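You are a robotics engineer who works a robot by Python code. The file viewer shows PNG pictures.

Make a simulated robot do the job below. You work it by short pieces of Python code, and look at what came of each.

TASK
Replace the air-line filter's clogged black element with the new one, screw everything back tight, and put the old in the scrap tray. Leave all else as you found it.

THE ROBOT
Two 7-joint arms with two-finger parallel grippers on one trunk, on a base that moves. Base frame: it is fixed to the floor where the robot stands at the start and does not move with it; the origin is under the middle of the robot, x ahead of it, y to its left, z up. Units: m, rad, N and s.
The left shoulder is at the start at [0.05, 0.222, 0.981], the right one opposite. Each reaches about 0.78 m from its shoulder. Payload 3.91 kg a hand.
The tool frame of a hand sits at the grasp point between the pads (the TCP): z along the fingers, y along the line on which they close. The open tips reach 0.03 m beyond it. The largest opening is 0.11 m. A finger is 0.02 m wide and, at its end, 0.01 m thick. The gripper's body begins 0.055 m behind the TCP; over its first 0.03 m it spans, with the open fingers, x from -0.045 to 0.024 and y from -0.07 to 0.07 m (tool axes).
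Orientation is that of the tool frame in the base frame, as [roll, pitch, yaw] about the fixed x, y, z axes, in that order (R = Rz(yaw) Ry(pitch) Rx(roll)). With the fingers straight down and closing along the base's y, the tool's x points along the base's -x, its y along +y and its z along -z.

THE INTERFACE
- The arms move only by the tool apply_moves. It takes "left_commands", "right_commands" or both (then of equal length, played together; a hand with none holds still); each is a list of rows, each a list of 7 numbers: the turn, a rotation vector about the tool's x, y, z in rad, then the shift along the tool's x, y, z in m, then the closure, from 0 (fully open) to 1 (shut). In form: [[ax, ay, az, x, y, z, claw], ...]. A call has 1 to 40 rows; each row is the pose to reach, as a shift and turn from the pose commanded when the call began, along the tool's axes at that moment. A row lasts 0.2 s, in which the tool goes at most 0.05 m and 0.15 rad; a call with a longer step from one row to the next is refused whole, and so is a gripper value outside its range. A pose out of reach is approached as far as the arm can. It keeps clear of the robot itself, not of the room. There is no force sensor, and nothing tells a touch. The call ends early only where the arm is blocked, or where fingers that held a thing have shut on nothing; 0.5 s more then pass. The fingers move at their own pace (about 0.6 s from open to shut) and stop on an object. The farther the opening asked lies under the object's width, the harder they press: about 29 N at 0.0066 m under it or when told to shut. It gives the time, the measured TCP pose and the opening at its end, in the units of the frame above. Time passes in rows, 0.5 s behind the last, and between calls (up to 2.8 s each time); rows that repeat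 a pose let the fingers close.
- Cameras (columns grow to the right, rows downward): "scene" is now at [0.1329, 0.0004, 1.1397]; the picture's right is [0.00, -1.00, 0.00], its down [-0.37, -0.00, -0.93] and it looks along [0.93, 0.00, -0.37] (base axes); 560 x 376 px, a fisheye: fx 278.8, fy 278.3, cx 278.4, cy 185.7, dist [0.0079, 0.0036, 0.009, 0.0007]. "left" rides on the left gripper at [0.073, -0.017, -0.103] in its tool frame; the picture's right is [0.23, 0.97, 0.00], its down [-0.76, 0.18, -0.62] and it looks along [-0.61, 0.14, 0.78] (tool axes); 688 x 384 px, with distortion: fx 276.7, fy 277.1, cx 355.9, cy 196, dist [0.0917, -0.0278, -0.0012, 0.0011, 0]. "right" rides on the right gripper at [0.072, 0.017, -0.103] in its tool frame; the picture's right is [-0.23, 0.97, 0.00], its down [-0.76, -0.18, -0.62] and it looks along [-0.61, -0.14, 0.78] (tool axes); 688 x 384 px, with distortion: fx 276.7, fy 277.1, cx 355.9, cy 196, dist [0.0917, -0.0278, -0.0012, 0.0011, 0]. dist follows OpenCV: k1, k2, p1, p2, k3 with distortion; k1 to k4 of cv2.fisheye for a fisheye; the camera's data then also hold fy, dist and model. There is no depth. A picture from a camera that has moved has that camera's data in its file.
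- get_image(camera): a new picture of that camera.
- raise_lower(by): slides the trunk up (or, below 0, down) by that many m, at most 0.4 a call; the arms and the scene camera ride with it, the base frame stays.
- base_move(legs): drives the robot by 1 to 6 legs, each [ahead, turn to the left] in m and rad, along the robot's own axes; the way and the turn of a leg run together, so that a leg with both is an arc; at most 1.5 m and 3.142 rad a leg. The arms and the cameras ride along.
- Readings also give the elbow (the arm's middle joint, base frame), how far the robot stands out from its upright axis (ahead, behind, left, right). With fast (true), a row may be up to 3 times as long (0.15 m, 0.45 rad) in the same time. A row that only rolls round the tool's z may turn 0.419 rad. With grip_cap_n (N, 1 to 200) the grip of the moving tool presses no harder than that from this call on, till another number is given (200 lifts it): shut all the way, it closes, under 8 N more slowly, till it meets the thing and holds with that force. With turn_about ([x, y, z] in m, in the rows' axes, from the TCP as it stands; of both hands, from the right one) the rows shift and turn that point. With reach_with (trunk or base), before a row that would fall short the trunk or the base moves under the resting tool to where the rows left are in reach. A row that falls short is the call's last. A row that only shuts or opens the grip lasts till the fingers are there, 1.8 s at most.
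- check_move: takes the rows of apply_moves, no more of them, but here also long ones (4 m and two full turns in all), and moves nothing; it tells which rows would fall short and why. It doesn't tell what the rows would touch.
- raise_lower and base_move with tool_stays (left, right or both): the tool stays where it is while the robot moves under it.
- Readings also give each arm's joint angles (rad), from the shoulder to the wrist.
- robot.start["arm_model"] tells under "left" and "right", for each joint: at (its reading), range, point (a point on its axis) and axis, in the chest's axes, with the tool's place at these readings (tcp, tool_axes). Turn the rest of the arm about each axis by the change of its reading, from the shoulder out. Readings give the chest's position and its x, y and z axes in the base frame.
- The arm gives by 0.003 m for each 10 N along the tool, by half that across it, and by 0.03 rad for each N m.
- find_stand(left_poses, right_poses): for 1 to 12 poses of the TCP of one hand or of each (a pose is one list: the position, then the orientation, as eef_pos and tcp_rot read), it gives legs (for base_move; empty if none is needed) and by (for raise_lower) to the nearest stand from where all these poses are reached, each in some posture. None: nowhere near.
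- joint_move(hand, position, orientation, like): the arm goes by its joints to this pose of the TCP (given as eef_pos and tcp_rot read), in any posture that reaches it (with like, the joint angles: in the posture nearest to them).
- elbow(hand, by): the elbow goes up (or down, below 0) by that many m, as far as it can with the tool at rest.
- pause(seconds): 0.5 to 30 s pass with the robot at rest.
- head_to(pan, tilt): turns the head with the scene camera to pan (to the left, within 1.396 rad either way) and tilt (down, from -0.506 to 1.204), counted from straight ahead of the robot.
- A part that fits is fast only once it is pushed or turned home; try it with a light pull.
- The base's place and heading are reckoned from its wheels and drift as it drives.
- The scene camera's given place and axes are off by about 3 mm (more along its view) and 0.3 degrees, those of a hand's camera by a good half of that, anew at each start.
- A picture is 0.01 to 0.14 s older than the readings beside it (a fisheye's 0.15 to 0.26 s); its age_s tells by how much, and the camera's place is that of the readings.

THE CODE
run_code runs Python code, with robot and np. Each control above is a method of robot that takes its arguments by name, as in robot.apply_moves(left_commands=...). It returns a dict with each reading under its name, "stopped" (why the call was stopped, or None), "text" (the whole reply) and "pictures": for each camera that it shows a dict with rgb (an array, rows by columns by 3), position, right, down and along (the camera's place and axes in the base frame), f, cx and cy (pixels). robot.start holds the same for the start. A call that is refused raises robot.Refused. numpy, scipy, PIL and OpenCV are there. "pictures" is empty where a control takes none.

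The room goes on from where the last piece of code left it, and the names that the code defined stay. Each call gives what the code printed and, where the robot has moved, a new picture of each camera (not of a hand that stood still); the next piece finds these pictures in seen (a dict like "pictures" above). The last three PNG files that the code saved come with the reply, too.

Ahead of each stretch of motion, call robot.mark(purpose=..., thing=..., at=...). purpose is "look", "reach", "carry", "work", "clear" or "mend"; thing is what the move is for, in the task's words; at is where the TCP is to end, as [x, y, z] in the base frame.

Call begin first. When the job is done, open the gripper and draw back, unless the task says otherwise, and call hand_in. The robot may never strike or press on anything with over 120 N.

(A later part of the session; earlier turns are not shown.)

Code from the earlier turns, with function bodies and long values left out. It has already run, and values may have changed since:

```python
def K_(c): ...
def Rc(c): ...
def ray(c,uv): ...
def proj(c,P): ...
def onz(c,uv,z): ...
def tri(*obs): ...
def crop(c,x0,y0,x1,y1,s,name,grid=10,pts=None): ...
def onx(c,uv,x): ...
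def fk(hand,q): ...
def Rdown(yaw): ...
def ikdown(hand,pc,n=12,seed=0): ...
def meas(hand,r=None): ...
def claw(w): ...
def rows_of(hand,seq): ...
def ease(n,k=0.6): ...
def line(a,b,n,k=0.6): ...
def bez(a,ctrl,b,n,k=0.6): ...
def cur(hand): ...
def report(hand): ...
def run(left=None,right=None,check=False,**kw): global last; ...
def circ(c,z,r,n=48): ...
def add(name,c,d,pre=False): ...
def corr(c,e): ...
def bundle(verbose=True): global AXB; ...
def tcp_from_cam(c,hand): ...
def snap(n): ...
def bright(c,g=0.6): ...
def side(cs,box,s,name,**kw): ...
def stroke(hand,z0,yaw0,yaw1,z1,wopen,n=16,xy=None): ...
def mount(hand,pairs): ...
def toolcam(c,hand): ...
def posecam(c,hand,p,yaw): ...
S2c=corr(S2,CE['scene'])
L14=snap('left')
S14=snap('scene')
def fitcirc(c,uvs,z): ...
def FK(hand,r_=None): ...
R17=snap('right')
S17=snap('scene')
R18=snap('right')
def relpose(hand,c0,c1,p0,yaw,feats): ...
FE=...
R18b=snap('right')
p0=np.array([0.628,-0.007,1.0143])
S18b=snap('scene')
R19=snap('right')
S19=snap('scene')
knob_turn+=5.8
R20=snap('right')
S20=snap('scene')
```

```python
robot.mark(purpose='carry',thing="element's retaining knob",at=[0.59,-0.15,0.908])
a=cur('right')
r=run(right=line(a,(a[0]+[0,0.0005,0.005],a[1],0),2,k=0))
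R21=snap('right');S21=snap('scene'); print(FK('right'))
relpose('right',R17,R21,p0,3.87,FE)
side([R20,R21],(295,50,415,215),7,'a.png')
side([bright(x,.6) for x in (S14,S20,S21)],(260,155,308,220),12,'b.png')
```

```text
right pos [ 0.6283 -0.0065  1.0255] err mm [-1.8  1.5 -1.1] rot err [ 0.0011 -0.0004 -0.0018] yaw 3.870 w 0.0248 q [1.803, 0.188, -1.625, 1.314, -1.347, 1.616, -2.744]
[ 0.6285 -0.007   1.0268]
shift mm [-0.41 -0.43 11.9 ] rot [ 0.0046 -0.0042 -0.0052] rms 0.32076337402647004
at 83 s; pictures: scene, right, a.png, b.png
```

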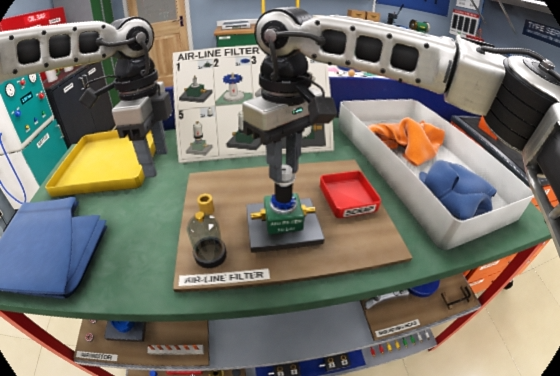

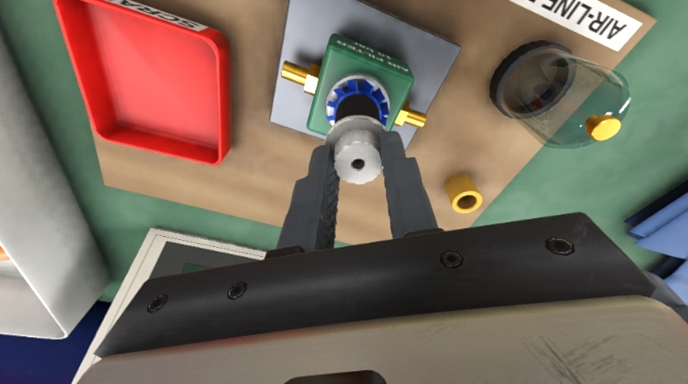

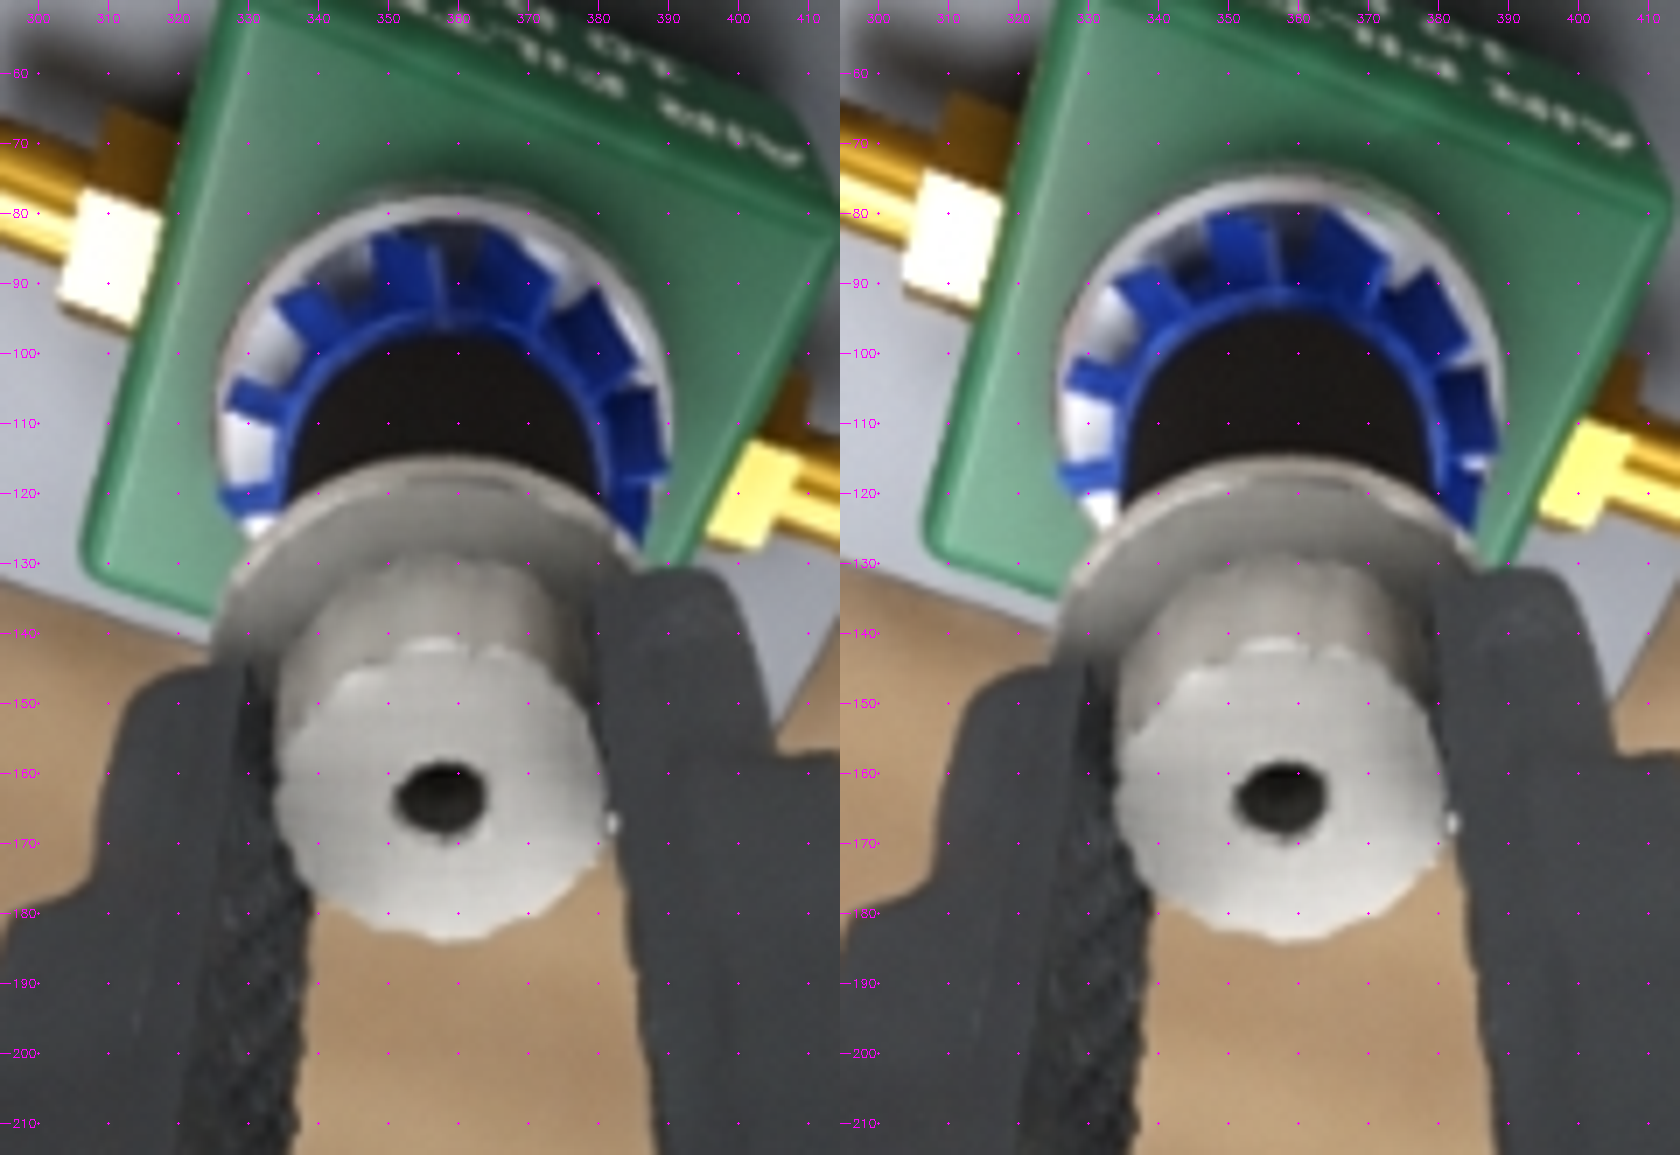

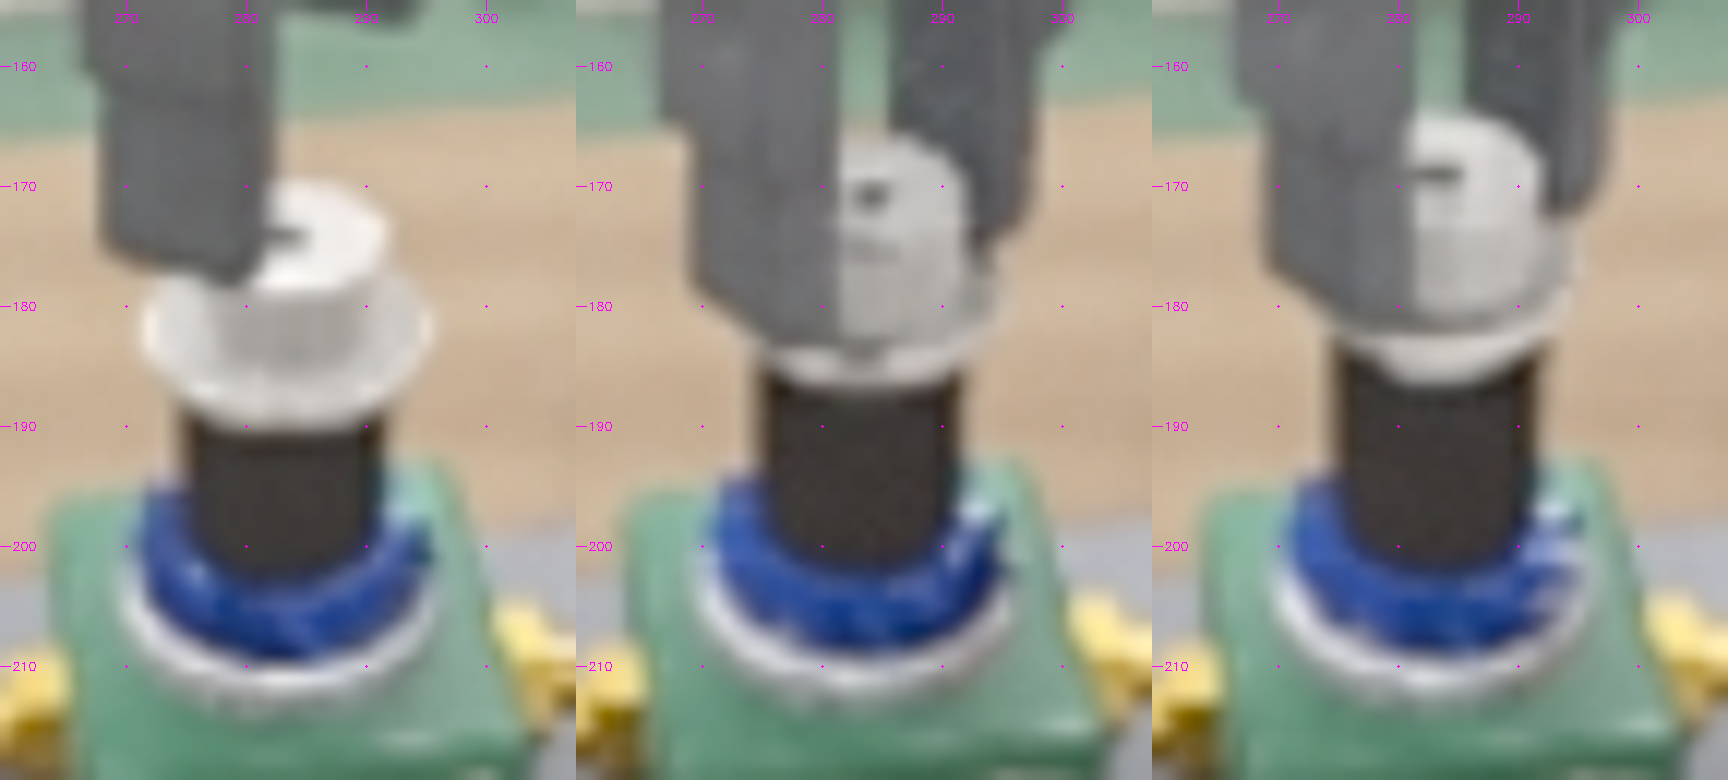

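```python
KREST=np.array([0.597,-0.15]); a=cur('right')
seq=bez(a,[np.r_[a[0][:2],1.075],np.r_[a[0][:2],1.06],np.r_[KREST,1.08],np.r_[KREST,1.0]],(np.r_[KREST,0.917],3.55,0),16,k=0.85)
for s in seq[:7]: print(s[0])
run(right=seq,check=True)
r=run(right=seq)
R22=snap('right');S22=snap('scene'); print(FK('right'))
side([R21,R22],(295,50,415,215),7,'a.png')
crop(bright(S22,.7),255,155,405,265,9,'b.png')
```

```text
[ 0.6301 -0.008   1.0313]
[ 0.63   -0.0084  1.0402]
[ 0.6291 -0.0124  1.0523]
[ 0.6258 -0.0265  1.0597]
[ 0.6213 -0.0456  1.0606]
[ 0.6164 -0.0669  1.0573]
[ 0.6113 -0.0888  1.0498]
every row is in reach
right pos [ 0.5957 -0.1497  0.9159] err mm [-1.3  0.3 -1.1] rot err [0.0003 0.0034 0.0052] yaw 3.550 w 0.0248 q [1.658, 0.668, -1.766, 1.754, -1.525, 1.421, -2.478]
[ 0.5957 -0.1501  0.9165]
at 87 s; pictures: scene, right, a.png, b.png
```

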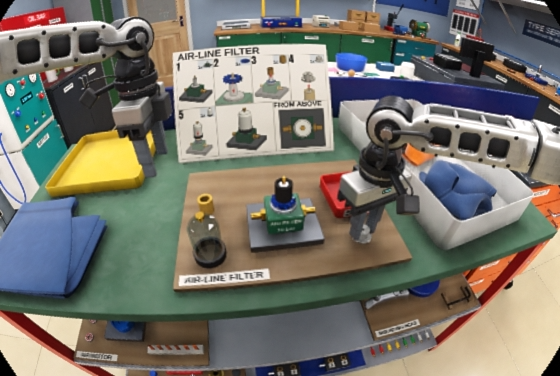

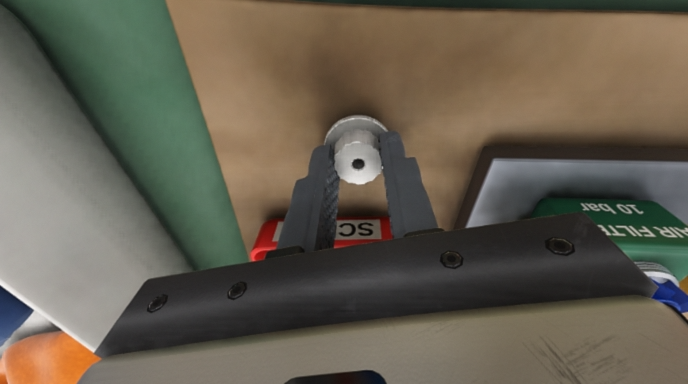

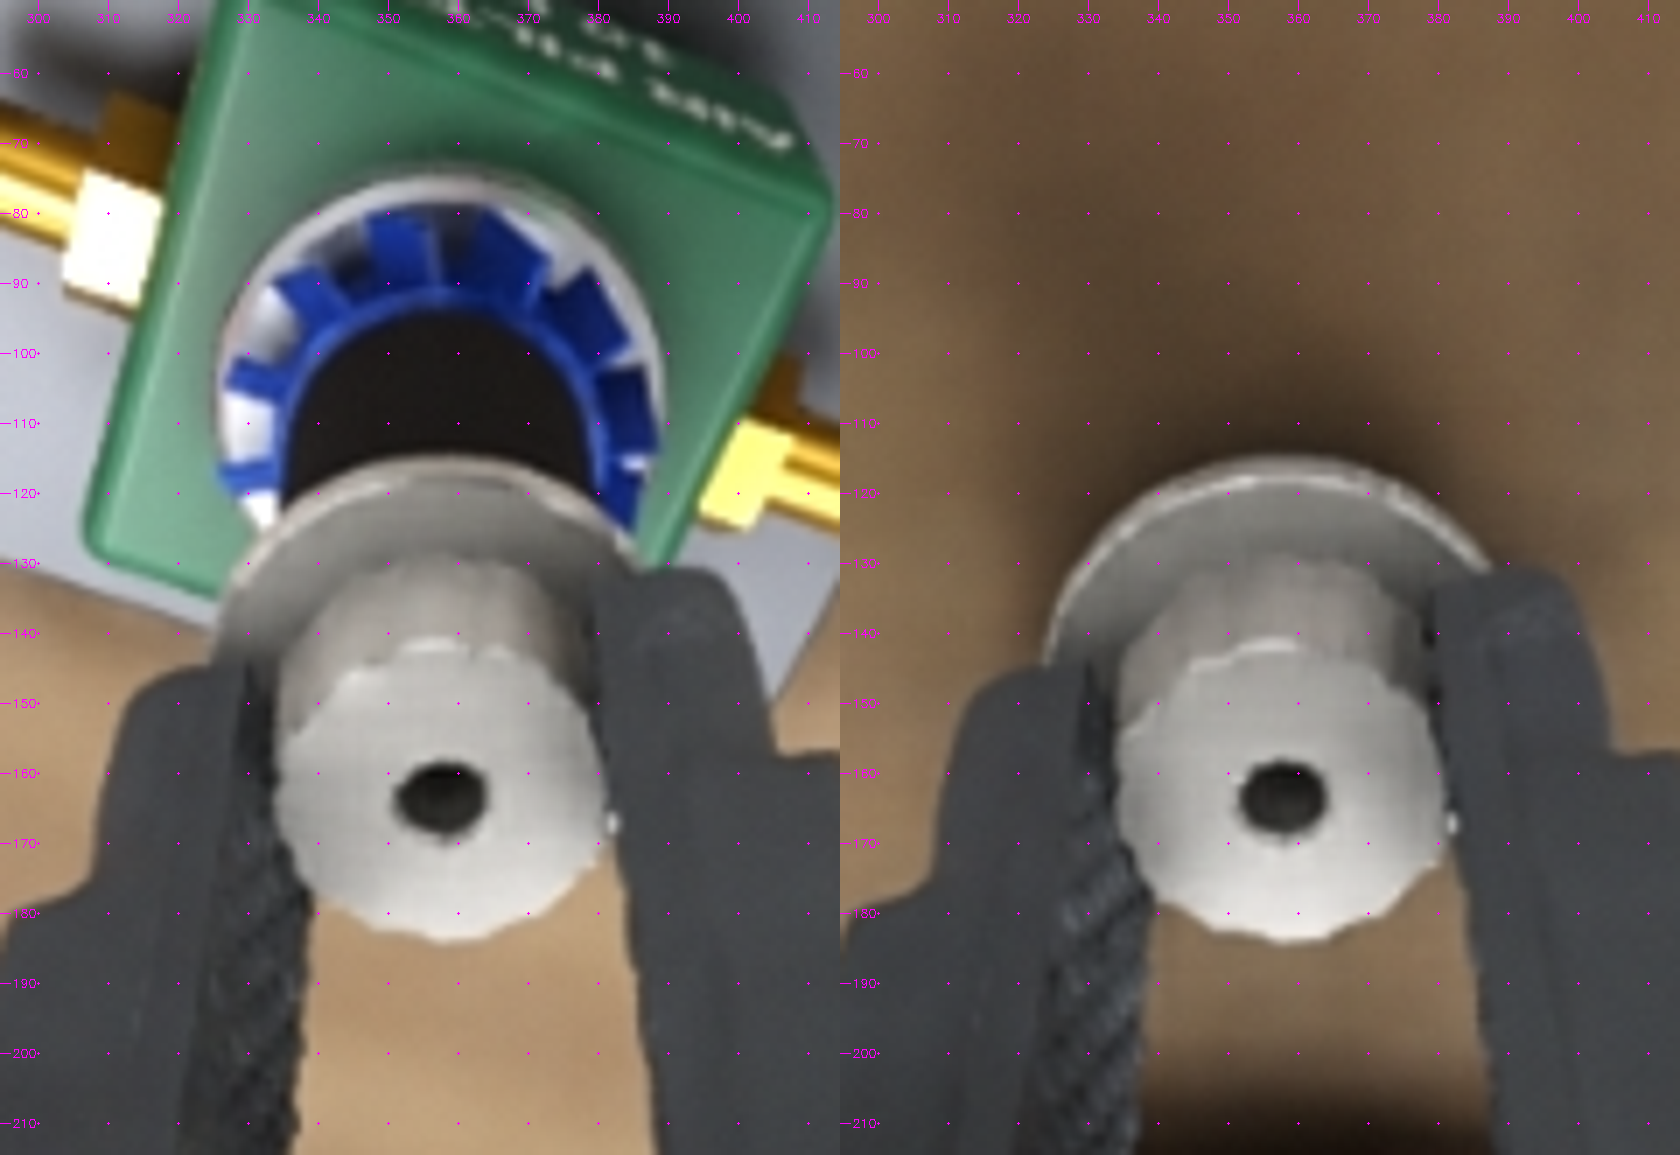

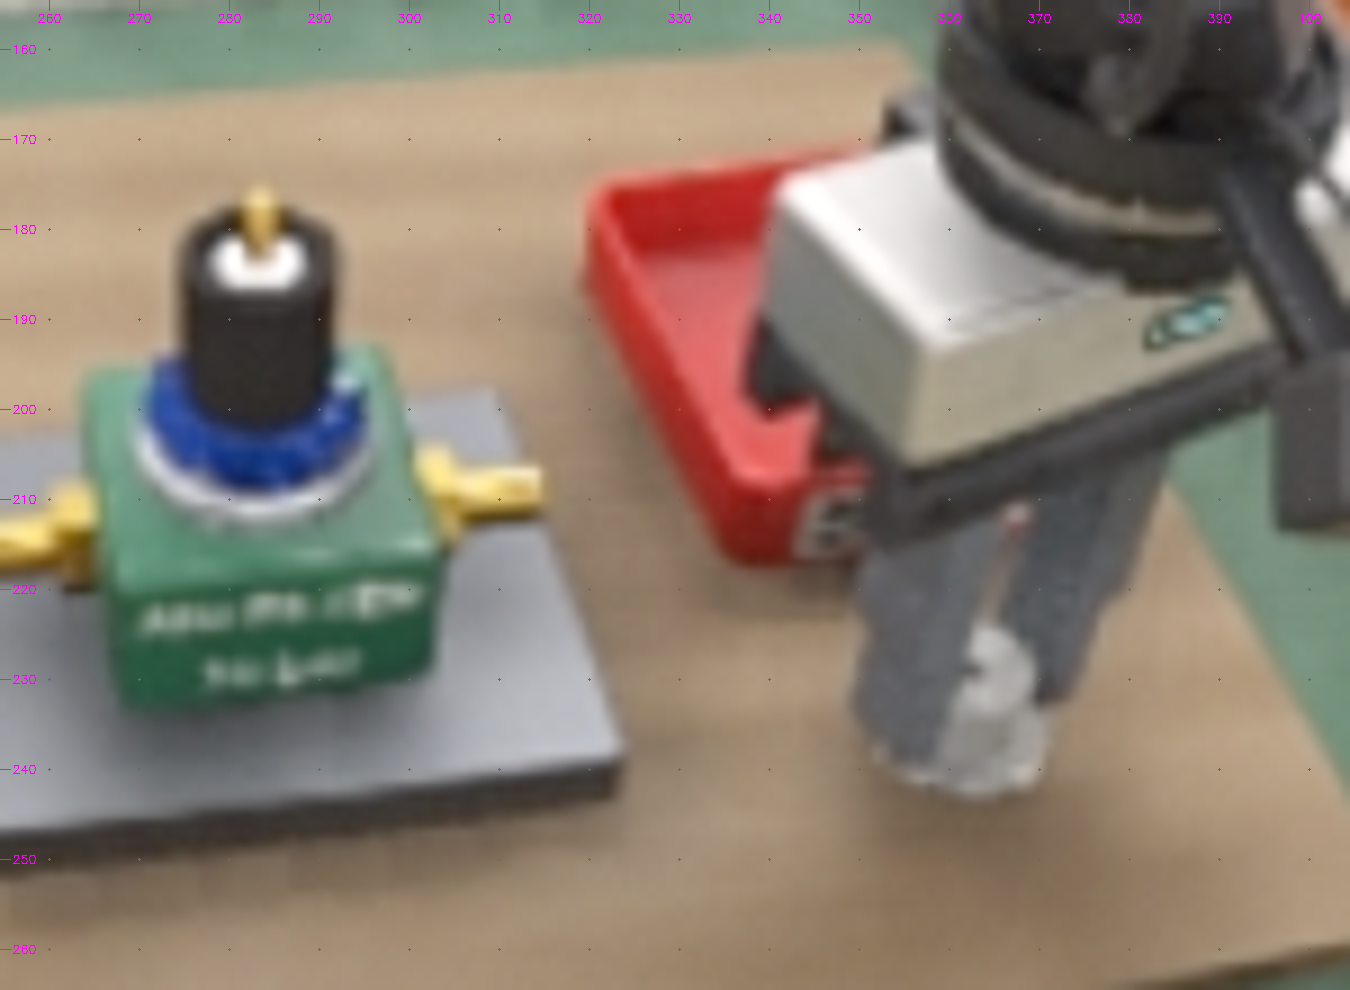

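```python
for n,uv in dict(eltop=(283.2,183.3),stud=(283.3,176.5)).items(): print(n,onx(S2c,uv,0.6287))
print('el bottom',onx(S2c,(283,202.3),0.6287-.014))
a=cur('right')
r=run(right=line(a,(np.r_[KREST,0.9085],a[1],0),2,k=0.5)); print(FK('right'))
R23=snap('right')
robot.mark(purpose='clear',thing="element's retaining knob",at=[0.597,-0.15,0.94])
a=cur('right')
r=run(right=[(a[0],a[1],0.05)]+line((a[0],a[1],0.05),(np.r_[KREST,0.94],a[1],0.05),2,k=0.3)); print(FK('right'))
R24=snap('right')
robot.mark(purpose='reach',thing="clogged black element",at=[0.628,-0.007,0.986])
a=cur('right'); FXY_R=np.array([0.6301,-0.008])
seq=bez(a,[np.r_[KREST,1.04],np.r_[FXY_R+[0,-.03],1.09]],(np.r_[FXY_R,1.03],3.55,0.05),11,k=0.7)
for s in seq: print(s[0])
r=run(right=seq); print(FK('right'))
R25=snap('right');S25=snap('scene')
side([R23,R24],(295,50,415,215),7,'a.png')
crop(bright(R25,.7),295,50,415,190,9,'b.png')
```

```text
eltop [ 0.6287 -0.0077  0.9768]
stud [ 0.6287 -0.0077  0.9908]
el bottom [ 0.6147 -0.0076  0.9475]
right pos [ 0.5968 -0.1484  0.9086] err mm [-0.2  1.6  0.1] rot err [0.0011 0.0016 0.0052] yaw 3.550 w 0.0248 q [1.644, 0.663, -1.772, 1.749, -1.539, 1.407, -2.478]
[ 0.5965 -0.1491  0.9092]
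right pos [ 0.5958 -0.1473  0.939 ] err mm [-1.2  2.7 -1. ] rot err [ 0.0019 -0.0003  0.0052] yaw 3.550 w 0.0498 q [1.695, 0.67, -1.735, 1.759, -1.491, 1.466, -2.477]
[ 0.596  -0.1486  0.9406]
[ 0.5971 -0.1497  0.9493]
[ 0.5977 -0.1477  0.9645]
[ 0.5993 -0.142   0.9843]
[ 0.6025 -0.131   1.0064]
[ 0.6072 -0.1139  1.0273]
[ 0.6131 -0.0918  1.0441]
[ 0.6194 -0.0671  1.054 ]
[ 0.6249 -0.043   1.0553]
[ 0.6285 -0.024   1.0483]
[ 0.6299 -0.0129  1.0379]
[ 0.6301 -0.008   1.03  ]
right pos [ 0.6305 -0.0082  1.0291] err mm [ 0.4 -0.2 -0.9] rot err [0.0011 0.0016 0.0052] yaw 3.550 w 0.0498 q [1.806, 0.185, -1.627, 1.302, -1.344, 1.62, -2.44]
[ 0.6304 -0.0078  1.0281]
at 92 s; pictures: scene, right, a.png, b.png
```

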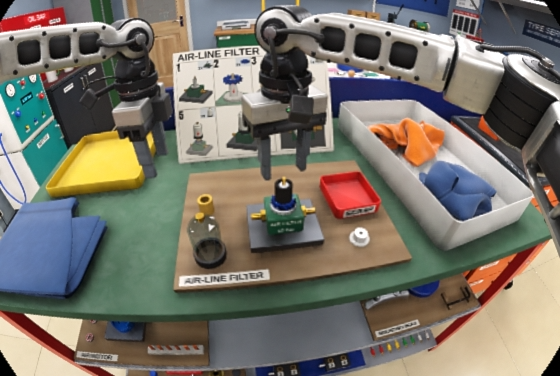

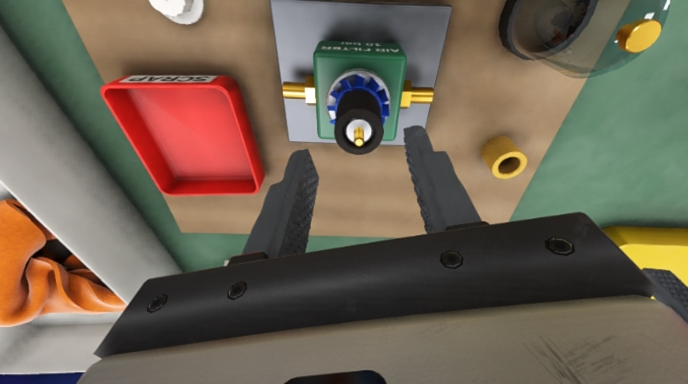

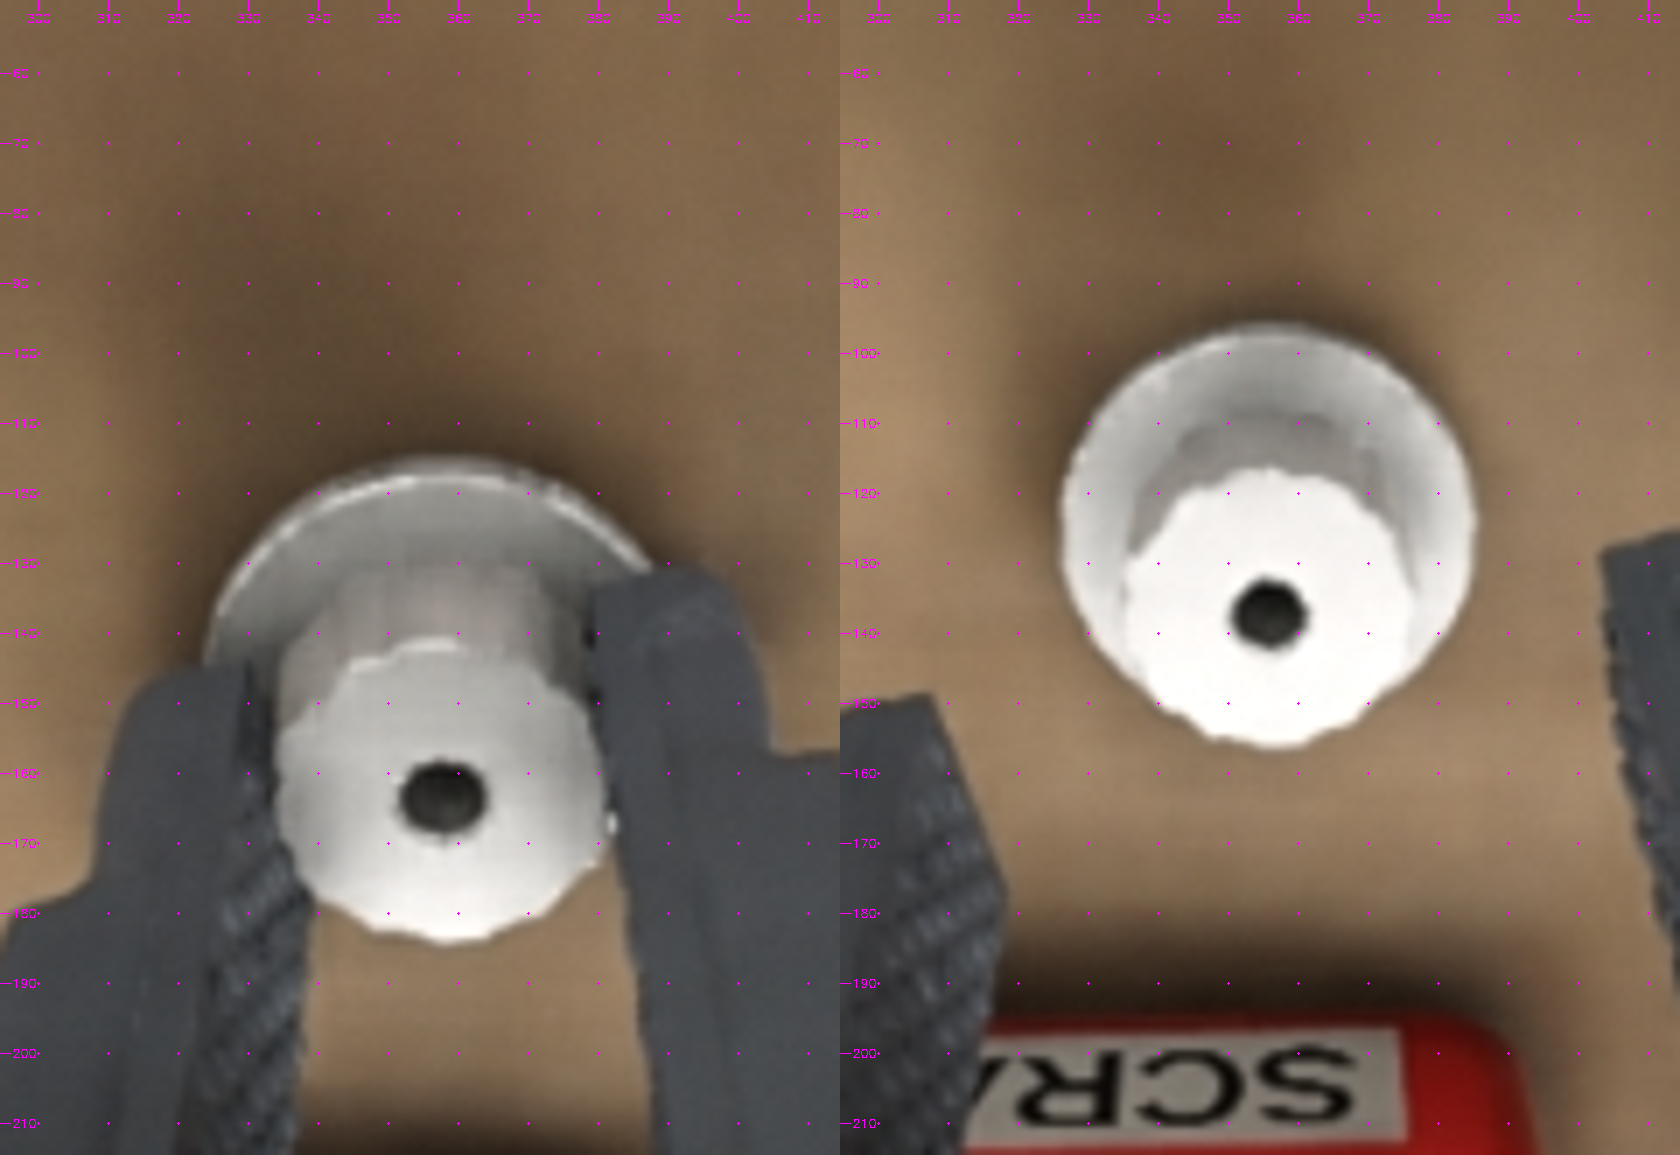

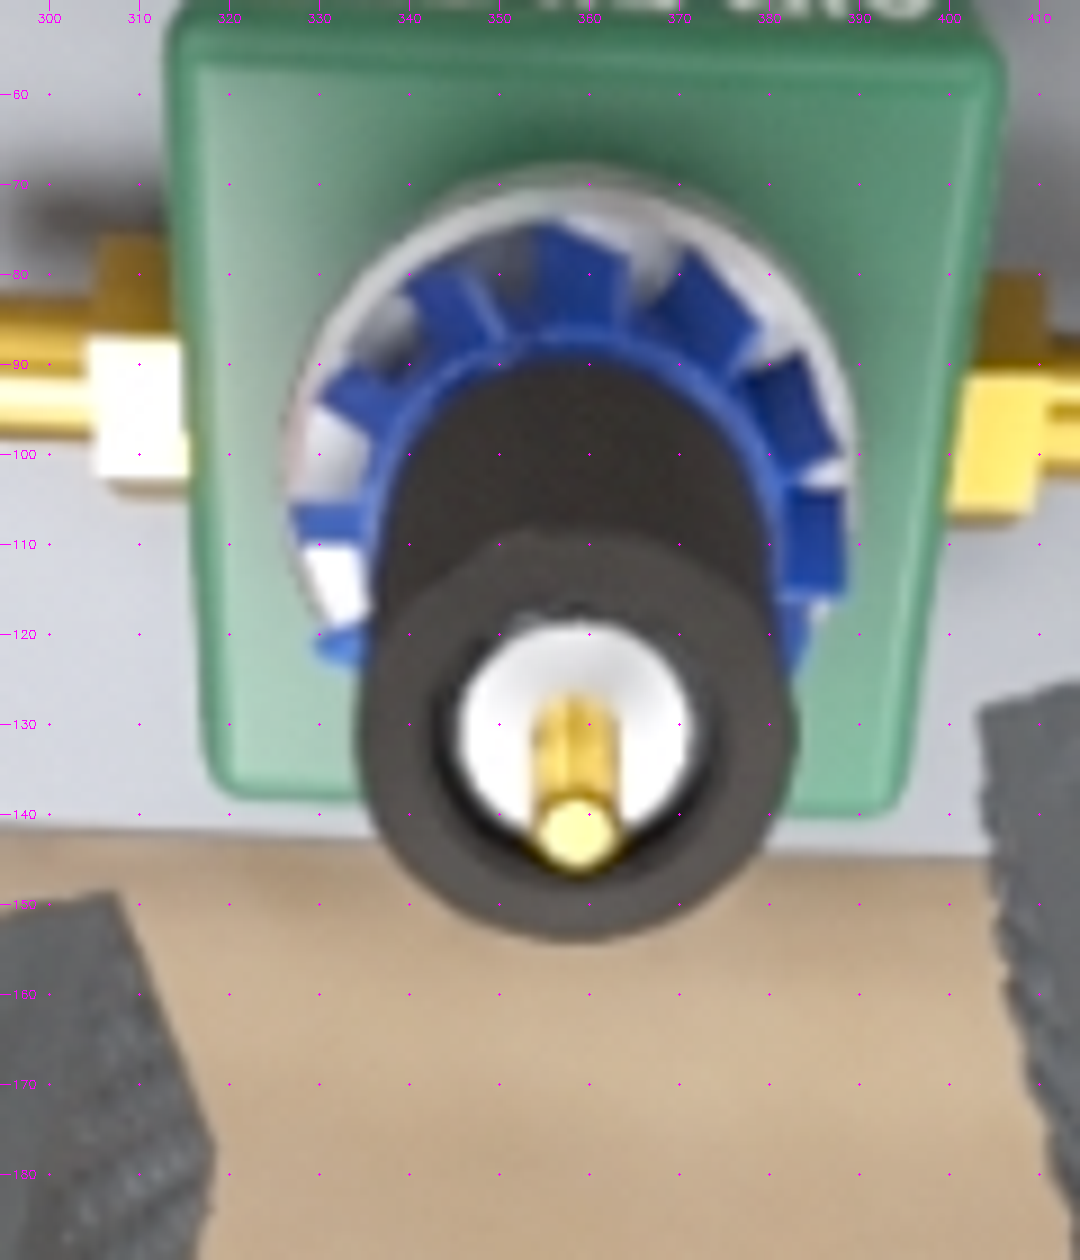

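```python
tcr=toolcam(R25,'right'); zt=1.029
print('el',fitcirc(tcr,[(333.8,131),(358.5,107.7),(383.2,131),(358.5,154.3)],zt-0.9775))
print('bore',fitcirc(tcr,[(342.3,131.5),(374.7,131.5),(358.5,147.3),(358.5,116.5)],zt-0.9775))
print('stem',fitcirc(tcr,[(345.5,131),(371.5,131),(358.5,118.6)],zt-0.9765))
print('stud',onz(tcr,(358.6,142),zt-0.991))
cw=posecam(R25,'right',[0.6304,-0.008,1.029],3.555)
print([onz(cw,uv,0.897) for uv in [(99,84),(233,75),(265,194),(163,195)]])
print('new',onz(cw,(509,165),0.904), onz(posecam(L14,'left',[0.6535,0.2144,1.0323],7.9),(354.5,163),0.904))
crop(R25,85,60,285,210,6,'a.png')
crop(L14,310,110,400,200,10,'b.png')
```

```text
el (array([0.0023, 0.001 ]), np.float64(0.014843073832117411))
bore (array([0.0022, 0.001 ]), np.float64(0.009797322135479696))
stem (array([0.0026, 0.0011]), np.float64(0.007825420108345332))
stud [0.003  0.0011 0.038 ]
[array([ 0.6658, -0.2077,  0.897 ]), array([ 0.6373, -0.1062,  0.897 ]), array([ 0.7542, -0.0848,  0.897 ]), array([ 0.7747, -0.1873,  0.897 ])]
new [0.6708 0.1456 0.904 ] [0.671  0.1468 0.904 ]
at 92 s; pictures: a.png, b.png
```

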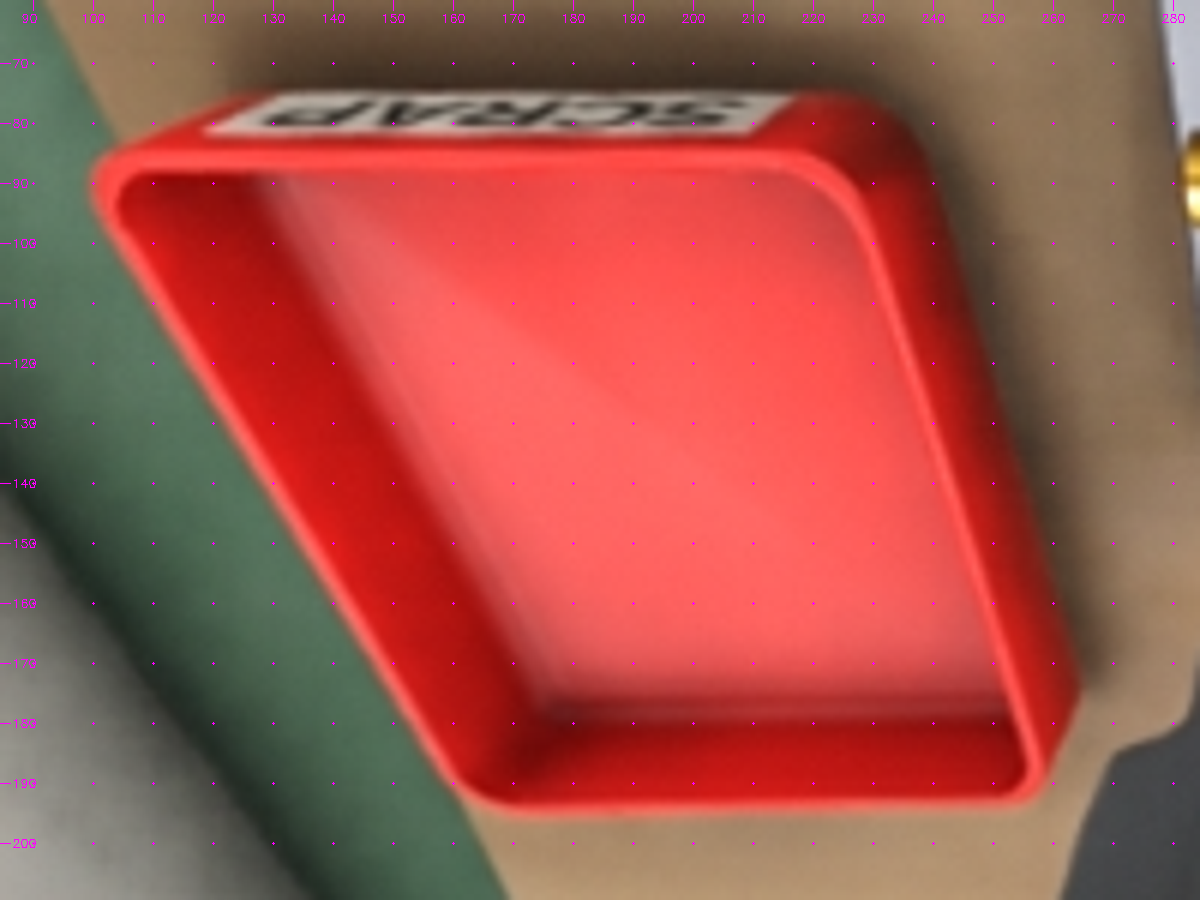

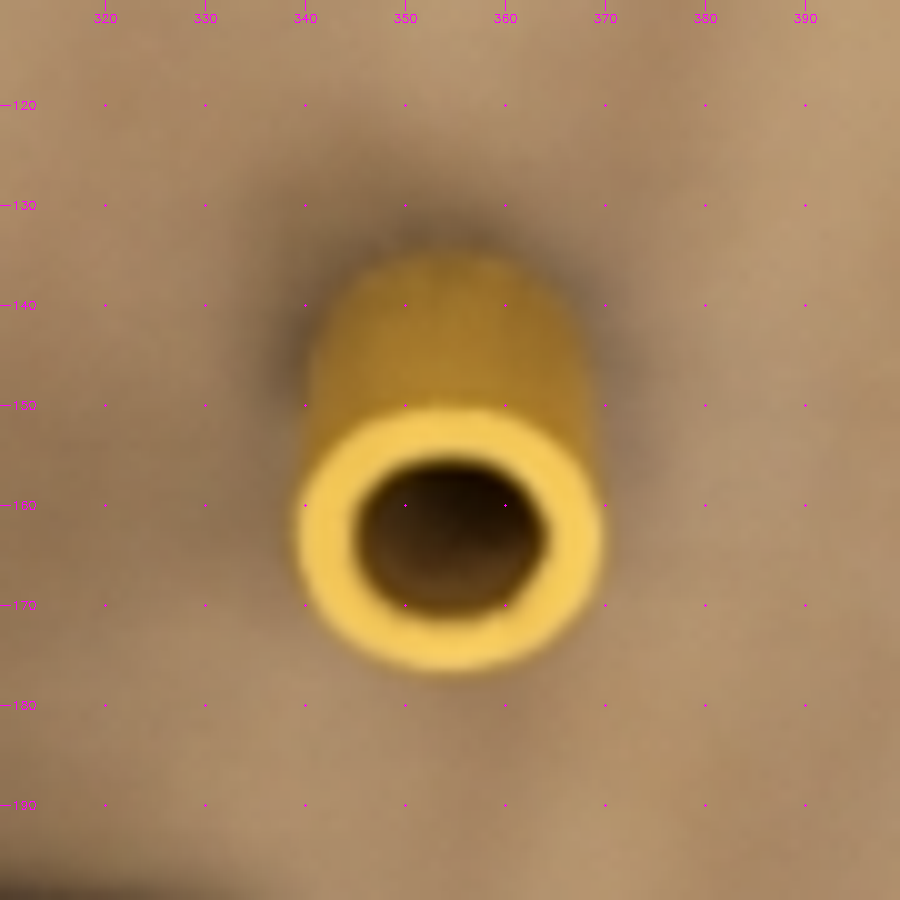

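```python
a=cur('right'); FXY_R=np.array([0.6276,-0.008]); b=(np.r_[FXY_R,0.987],a[1],0.046)
r=run(right=line(a,b,4)+[(b[0],b[1],0)]); print(FK('right'))
R26=snap('right')
robot.mark(purpose='carry',thing="clogged black element",at=[0.708,-0.149,0.916])
r=run(right=line(cur('right'),(np.r_[FXY_R,0.997],a[1],0),2,k=0.3)); print(FK('right'))
R27=snap('right');S27=snap('scene')
side([bright(x,.7) for x in (R26,R27)],(295,70,415,215),7,'a.png')
```

```text
right pos [ 0.6269 -0.0058  0.9863] err mm [-0.7  2.2 -0.7] rot err [ 0.0019 -0.0003 -0.0018] yaw 3.550 w 0.0286 q [1.738, 0.199, -1.663, 1.354, -1.396, 1.548, -2.403]
[ 0.6268 -0.0072  0.9861]
right pos [ 0.6276 -0.0064  0.9954] err mm [ 0.   1.6 -1.6] rot err [-0.0001 -0.0012 -0.0018] yaw 3.550 w 0.0286 q [1.752, 0.195, -1.655, 1.349, -1.388, 1.566, -2.403]
[ 0.6264 -0.0069  0.9945]
at 95 s; pictures: scene, right, a.png
```

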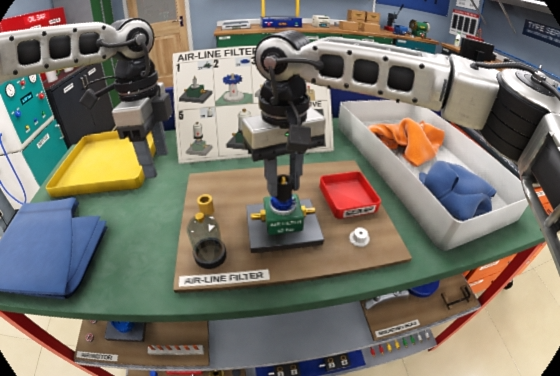

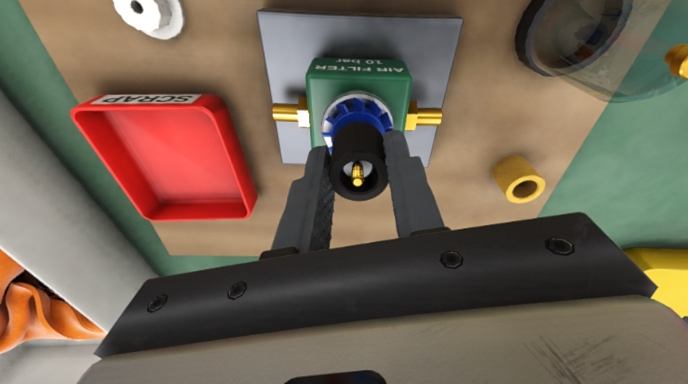

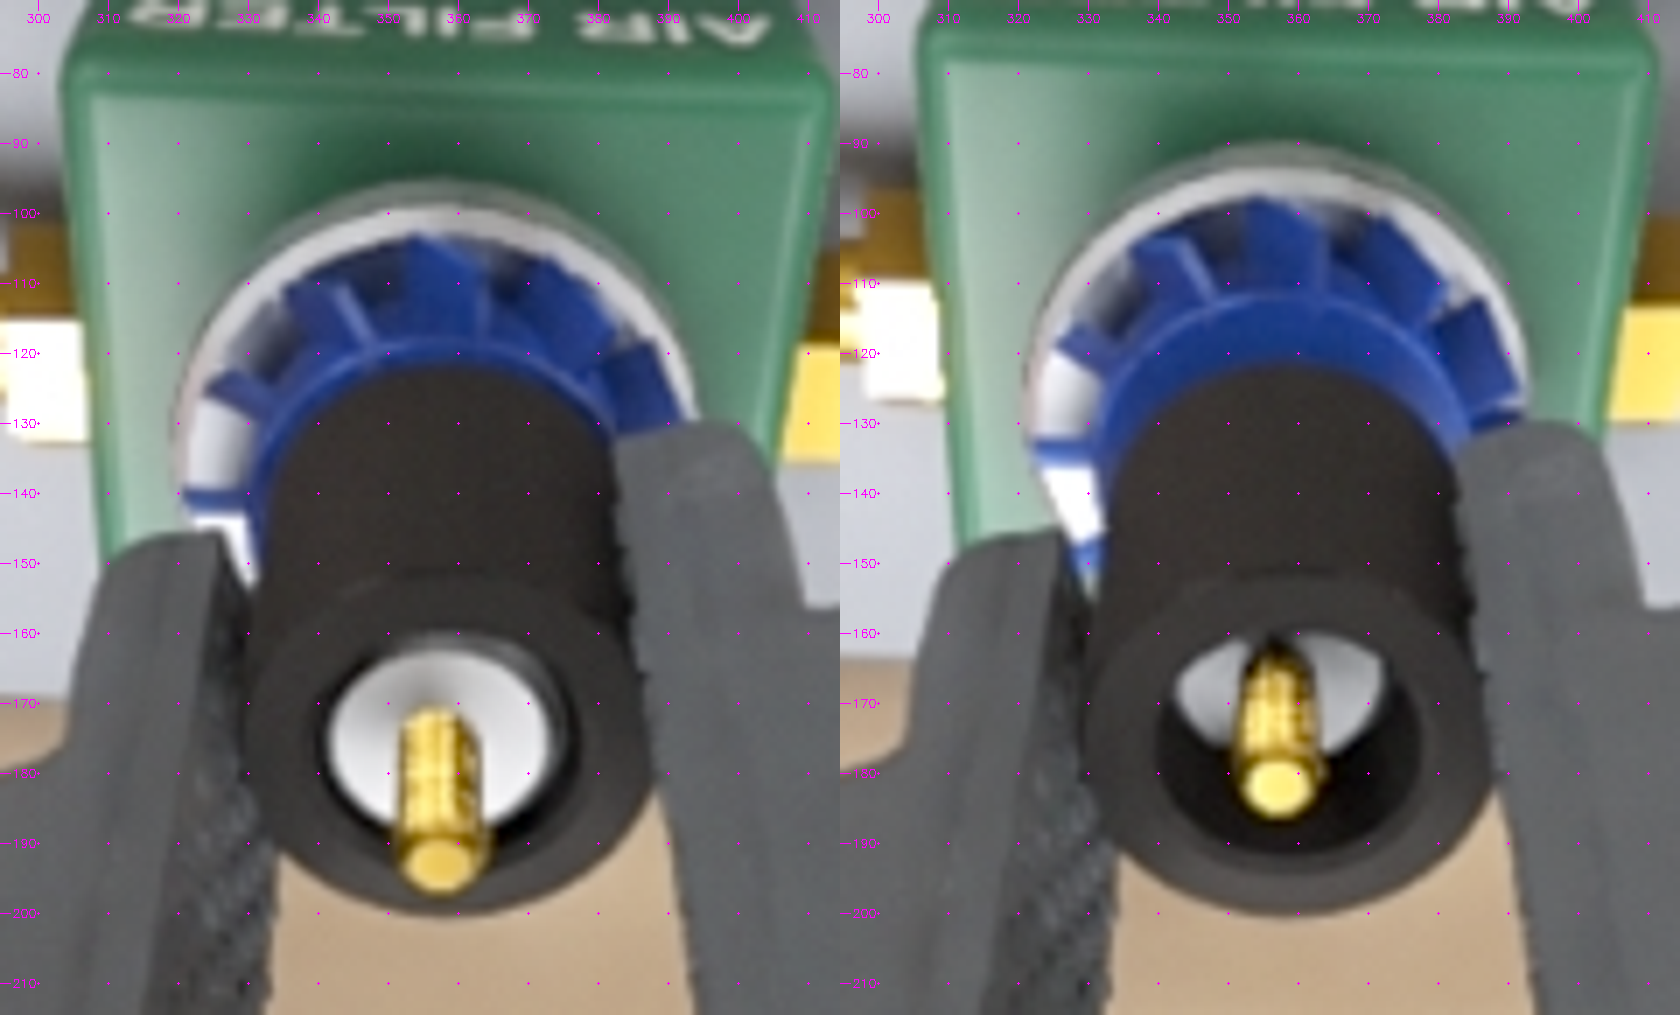

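```python
a=cur('right'); TR=np.array([0.708,-0.149])
up=[(np.r_[FXY_R+[0,-.0003],z],a[1],0) for z in (1.003,1.012,1.022,1.032,1.042)]
seq=up+bez(up[-1],[np.r_[FXY_R,1.075],np.r_[TR,1.08],np.r_[TR,0.99]],(np.r_[TR,0.9165],3.33,0),14,k=0.7)
aL=cur('left'); NEW=np.array([0.6709,0.1462])
seqL=[aL]*9+bez(aL,[np.r_[NEW,1.02]],(np.r_[NEW,0.957],7.9,0.052),10,k=0.8)
run(left=seqL,right=seq,check=True)
r=run(left=seqL,right=seq); print(FK('right'),FK('left'))
R28=snap('right');S28=snap('scene');L28=snap('left')
side([bright(x,.7) for x in (R27,R28)],(295,70,415,215),7,'a.png')
crop(L28,295,80,415,190,9,'b.png')
```

```text
every row is in reach
left pos [0.6707 0.1454 0.9553] err mm [-0.2 -0.8 -1.7] rot err [-0.0021  0.0015 -0.0008] yaw 7.900 w 0.0531 q [1.988, 0.394, -2.201, 1.365, -1.072, 1.237, 2.377]
right pos [ 0.7069 -0.1455  0.9173] err mm [-1.1  3.5  0.8] rot err [-0.001   0.0019  0.0052] yaw 3.330 w 0.0286 q [1.632, 0.405, -1.765, 1.143, -1.449, 1.442, -2.609]
[ 0.7065 -0.1475  0.9197] [0.6713 0.1439 0.959 ]
at 99 s; pictures: scene, right, left, a.png, b.png
```

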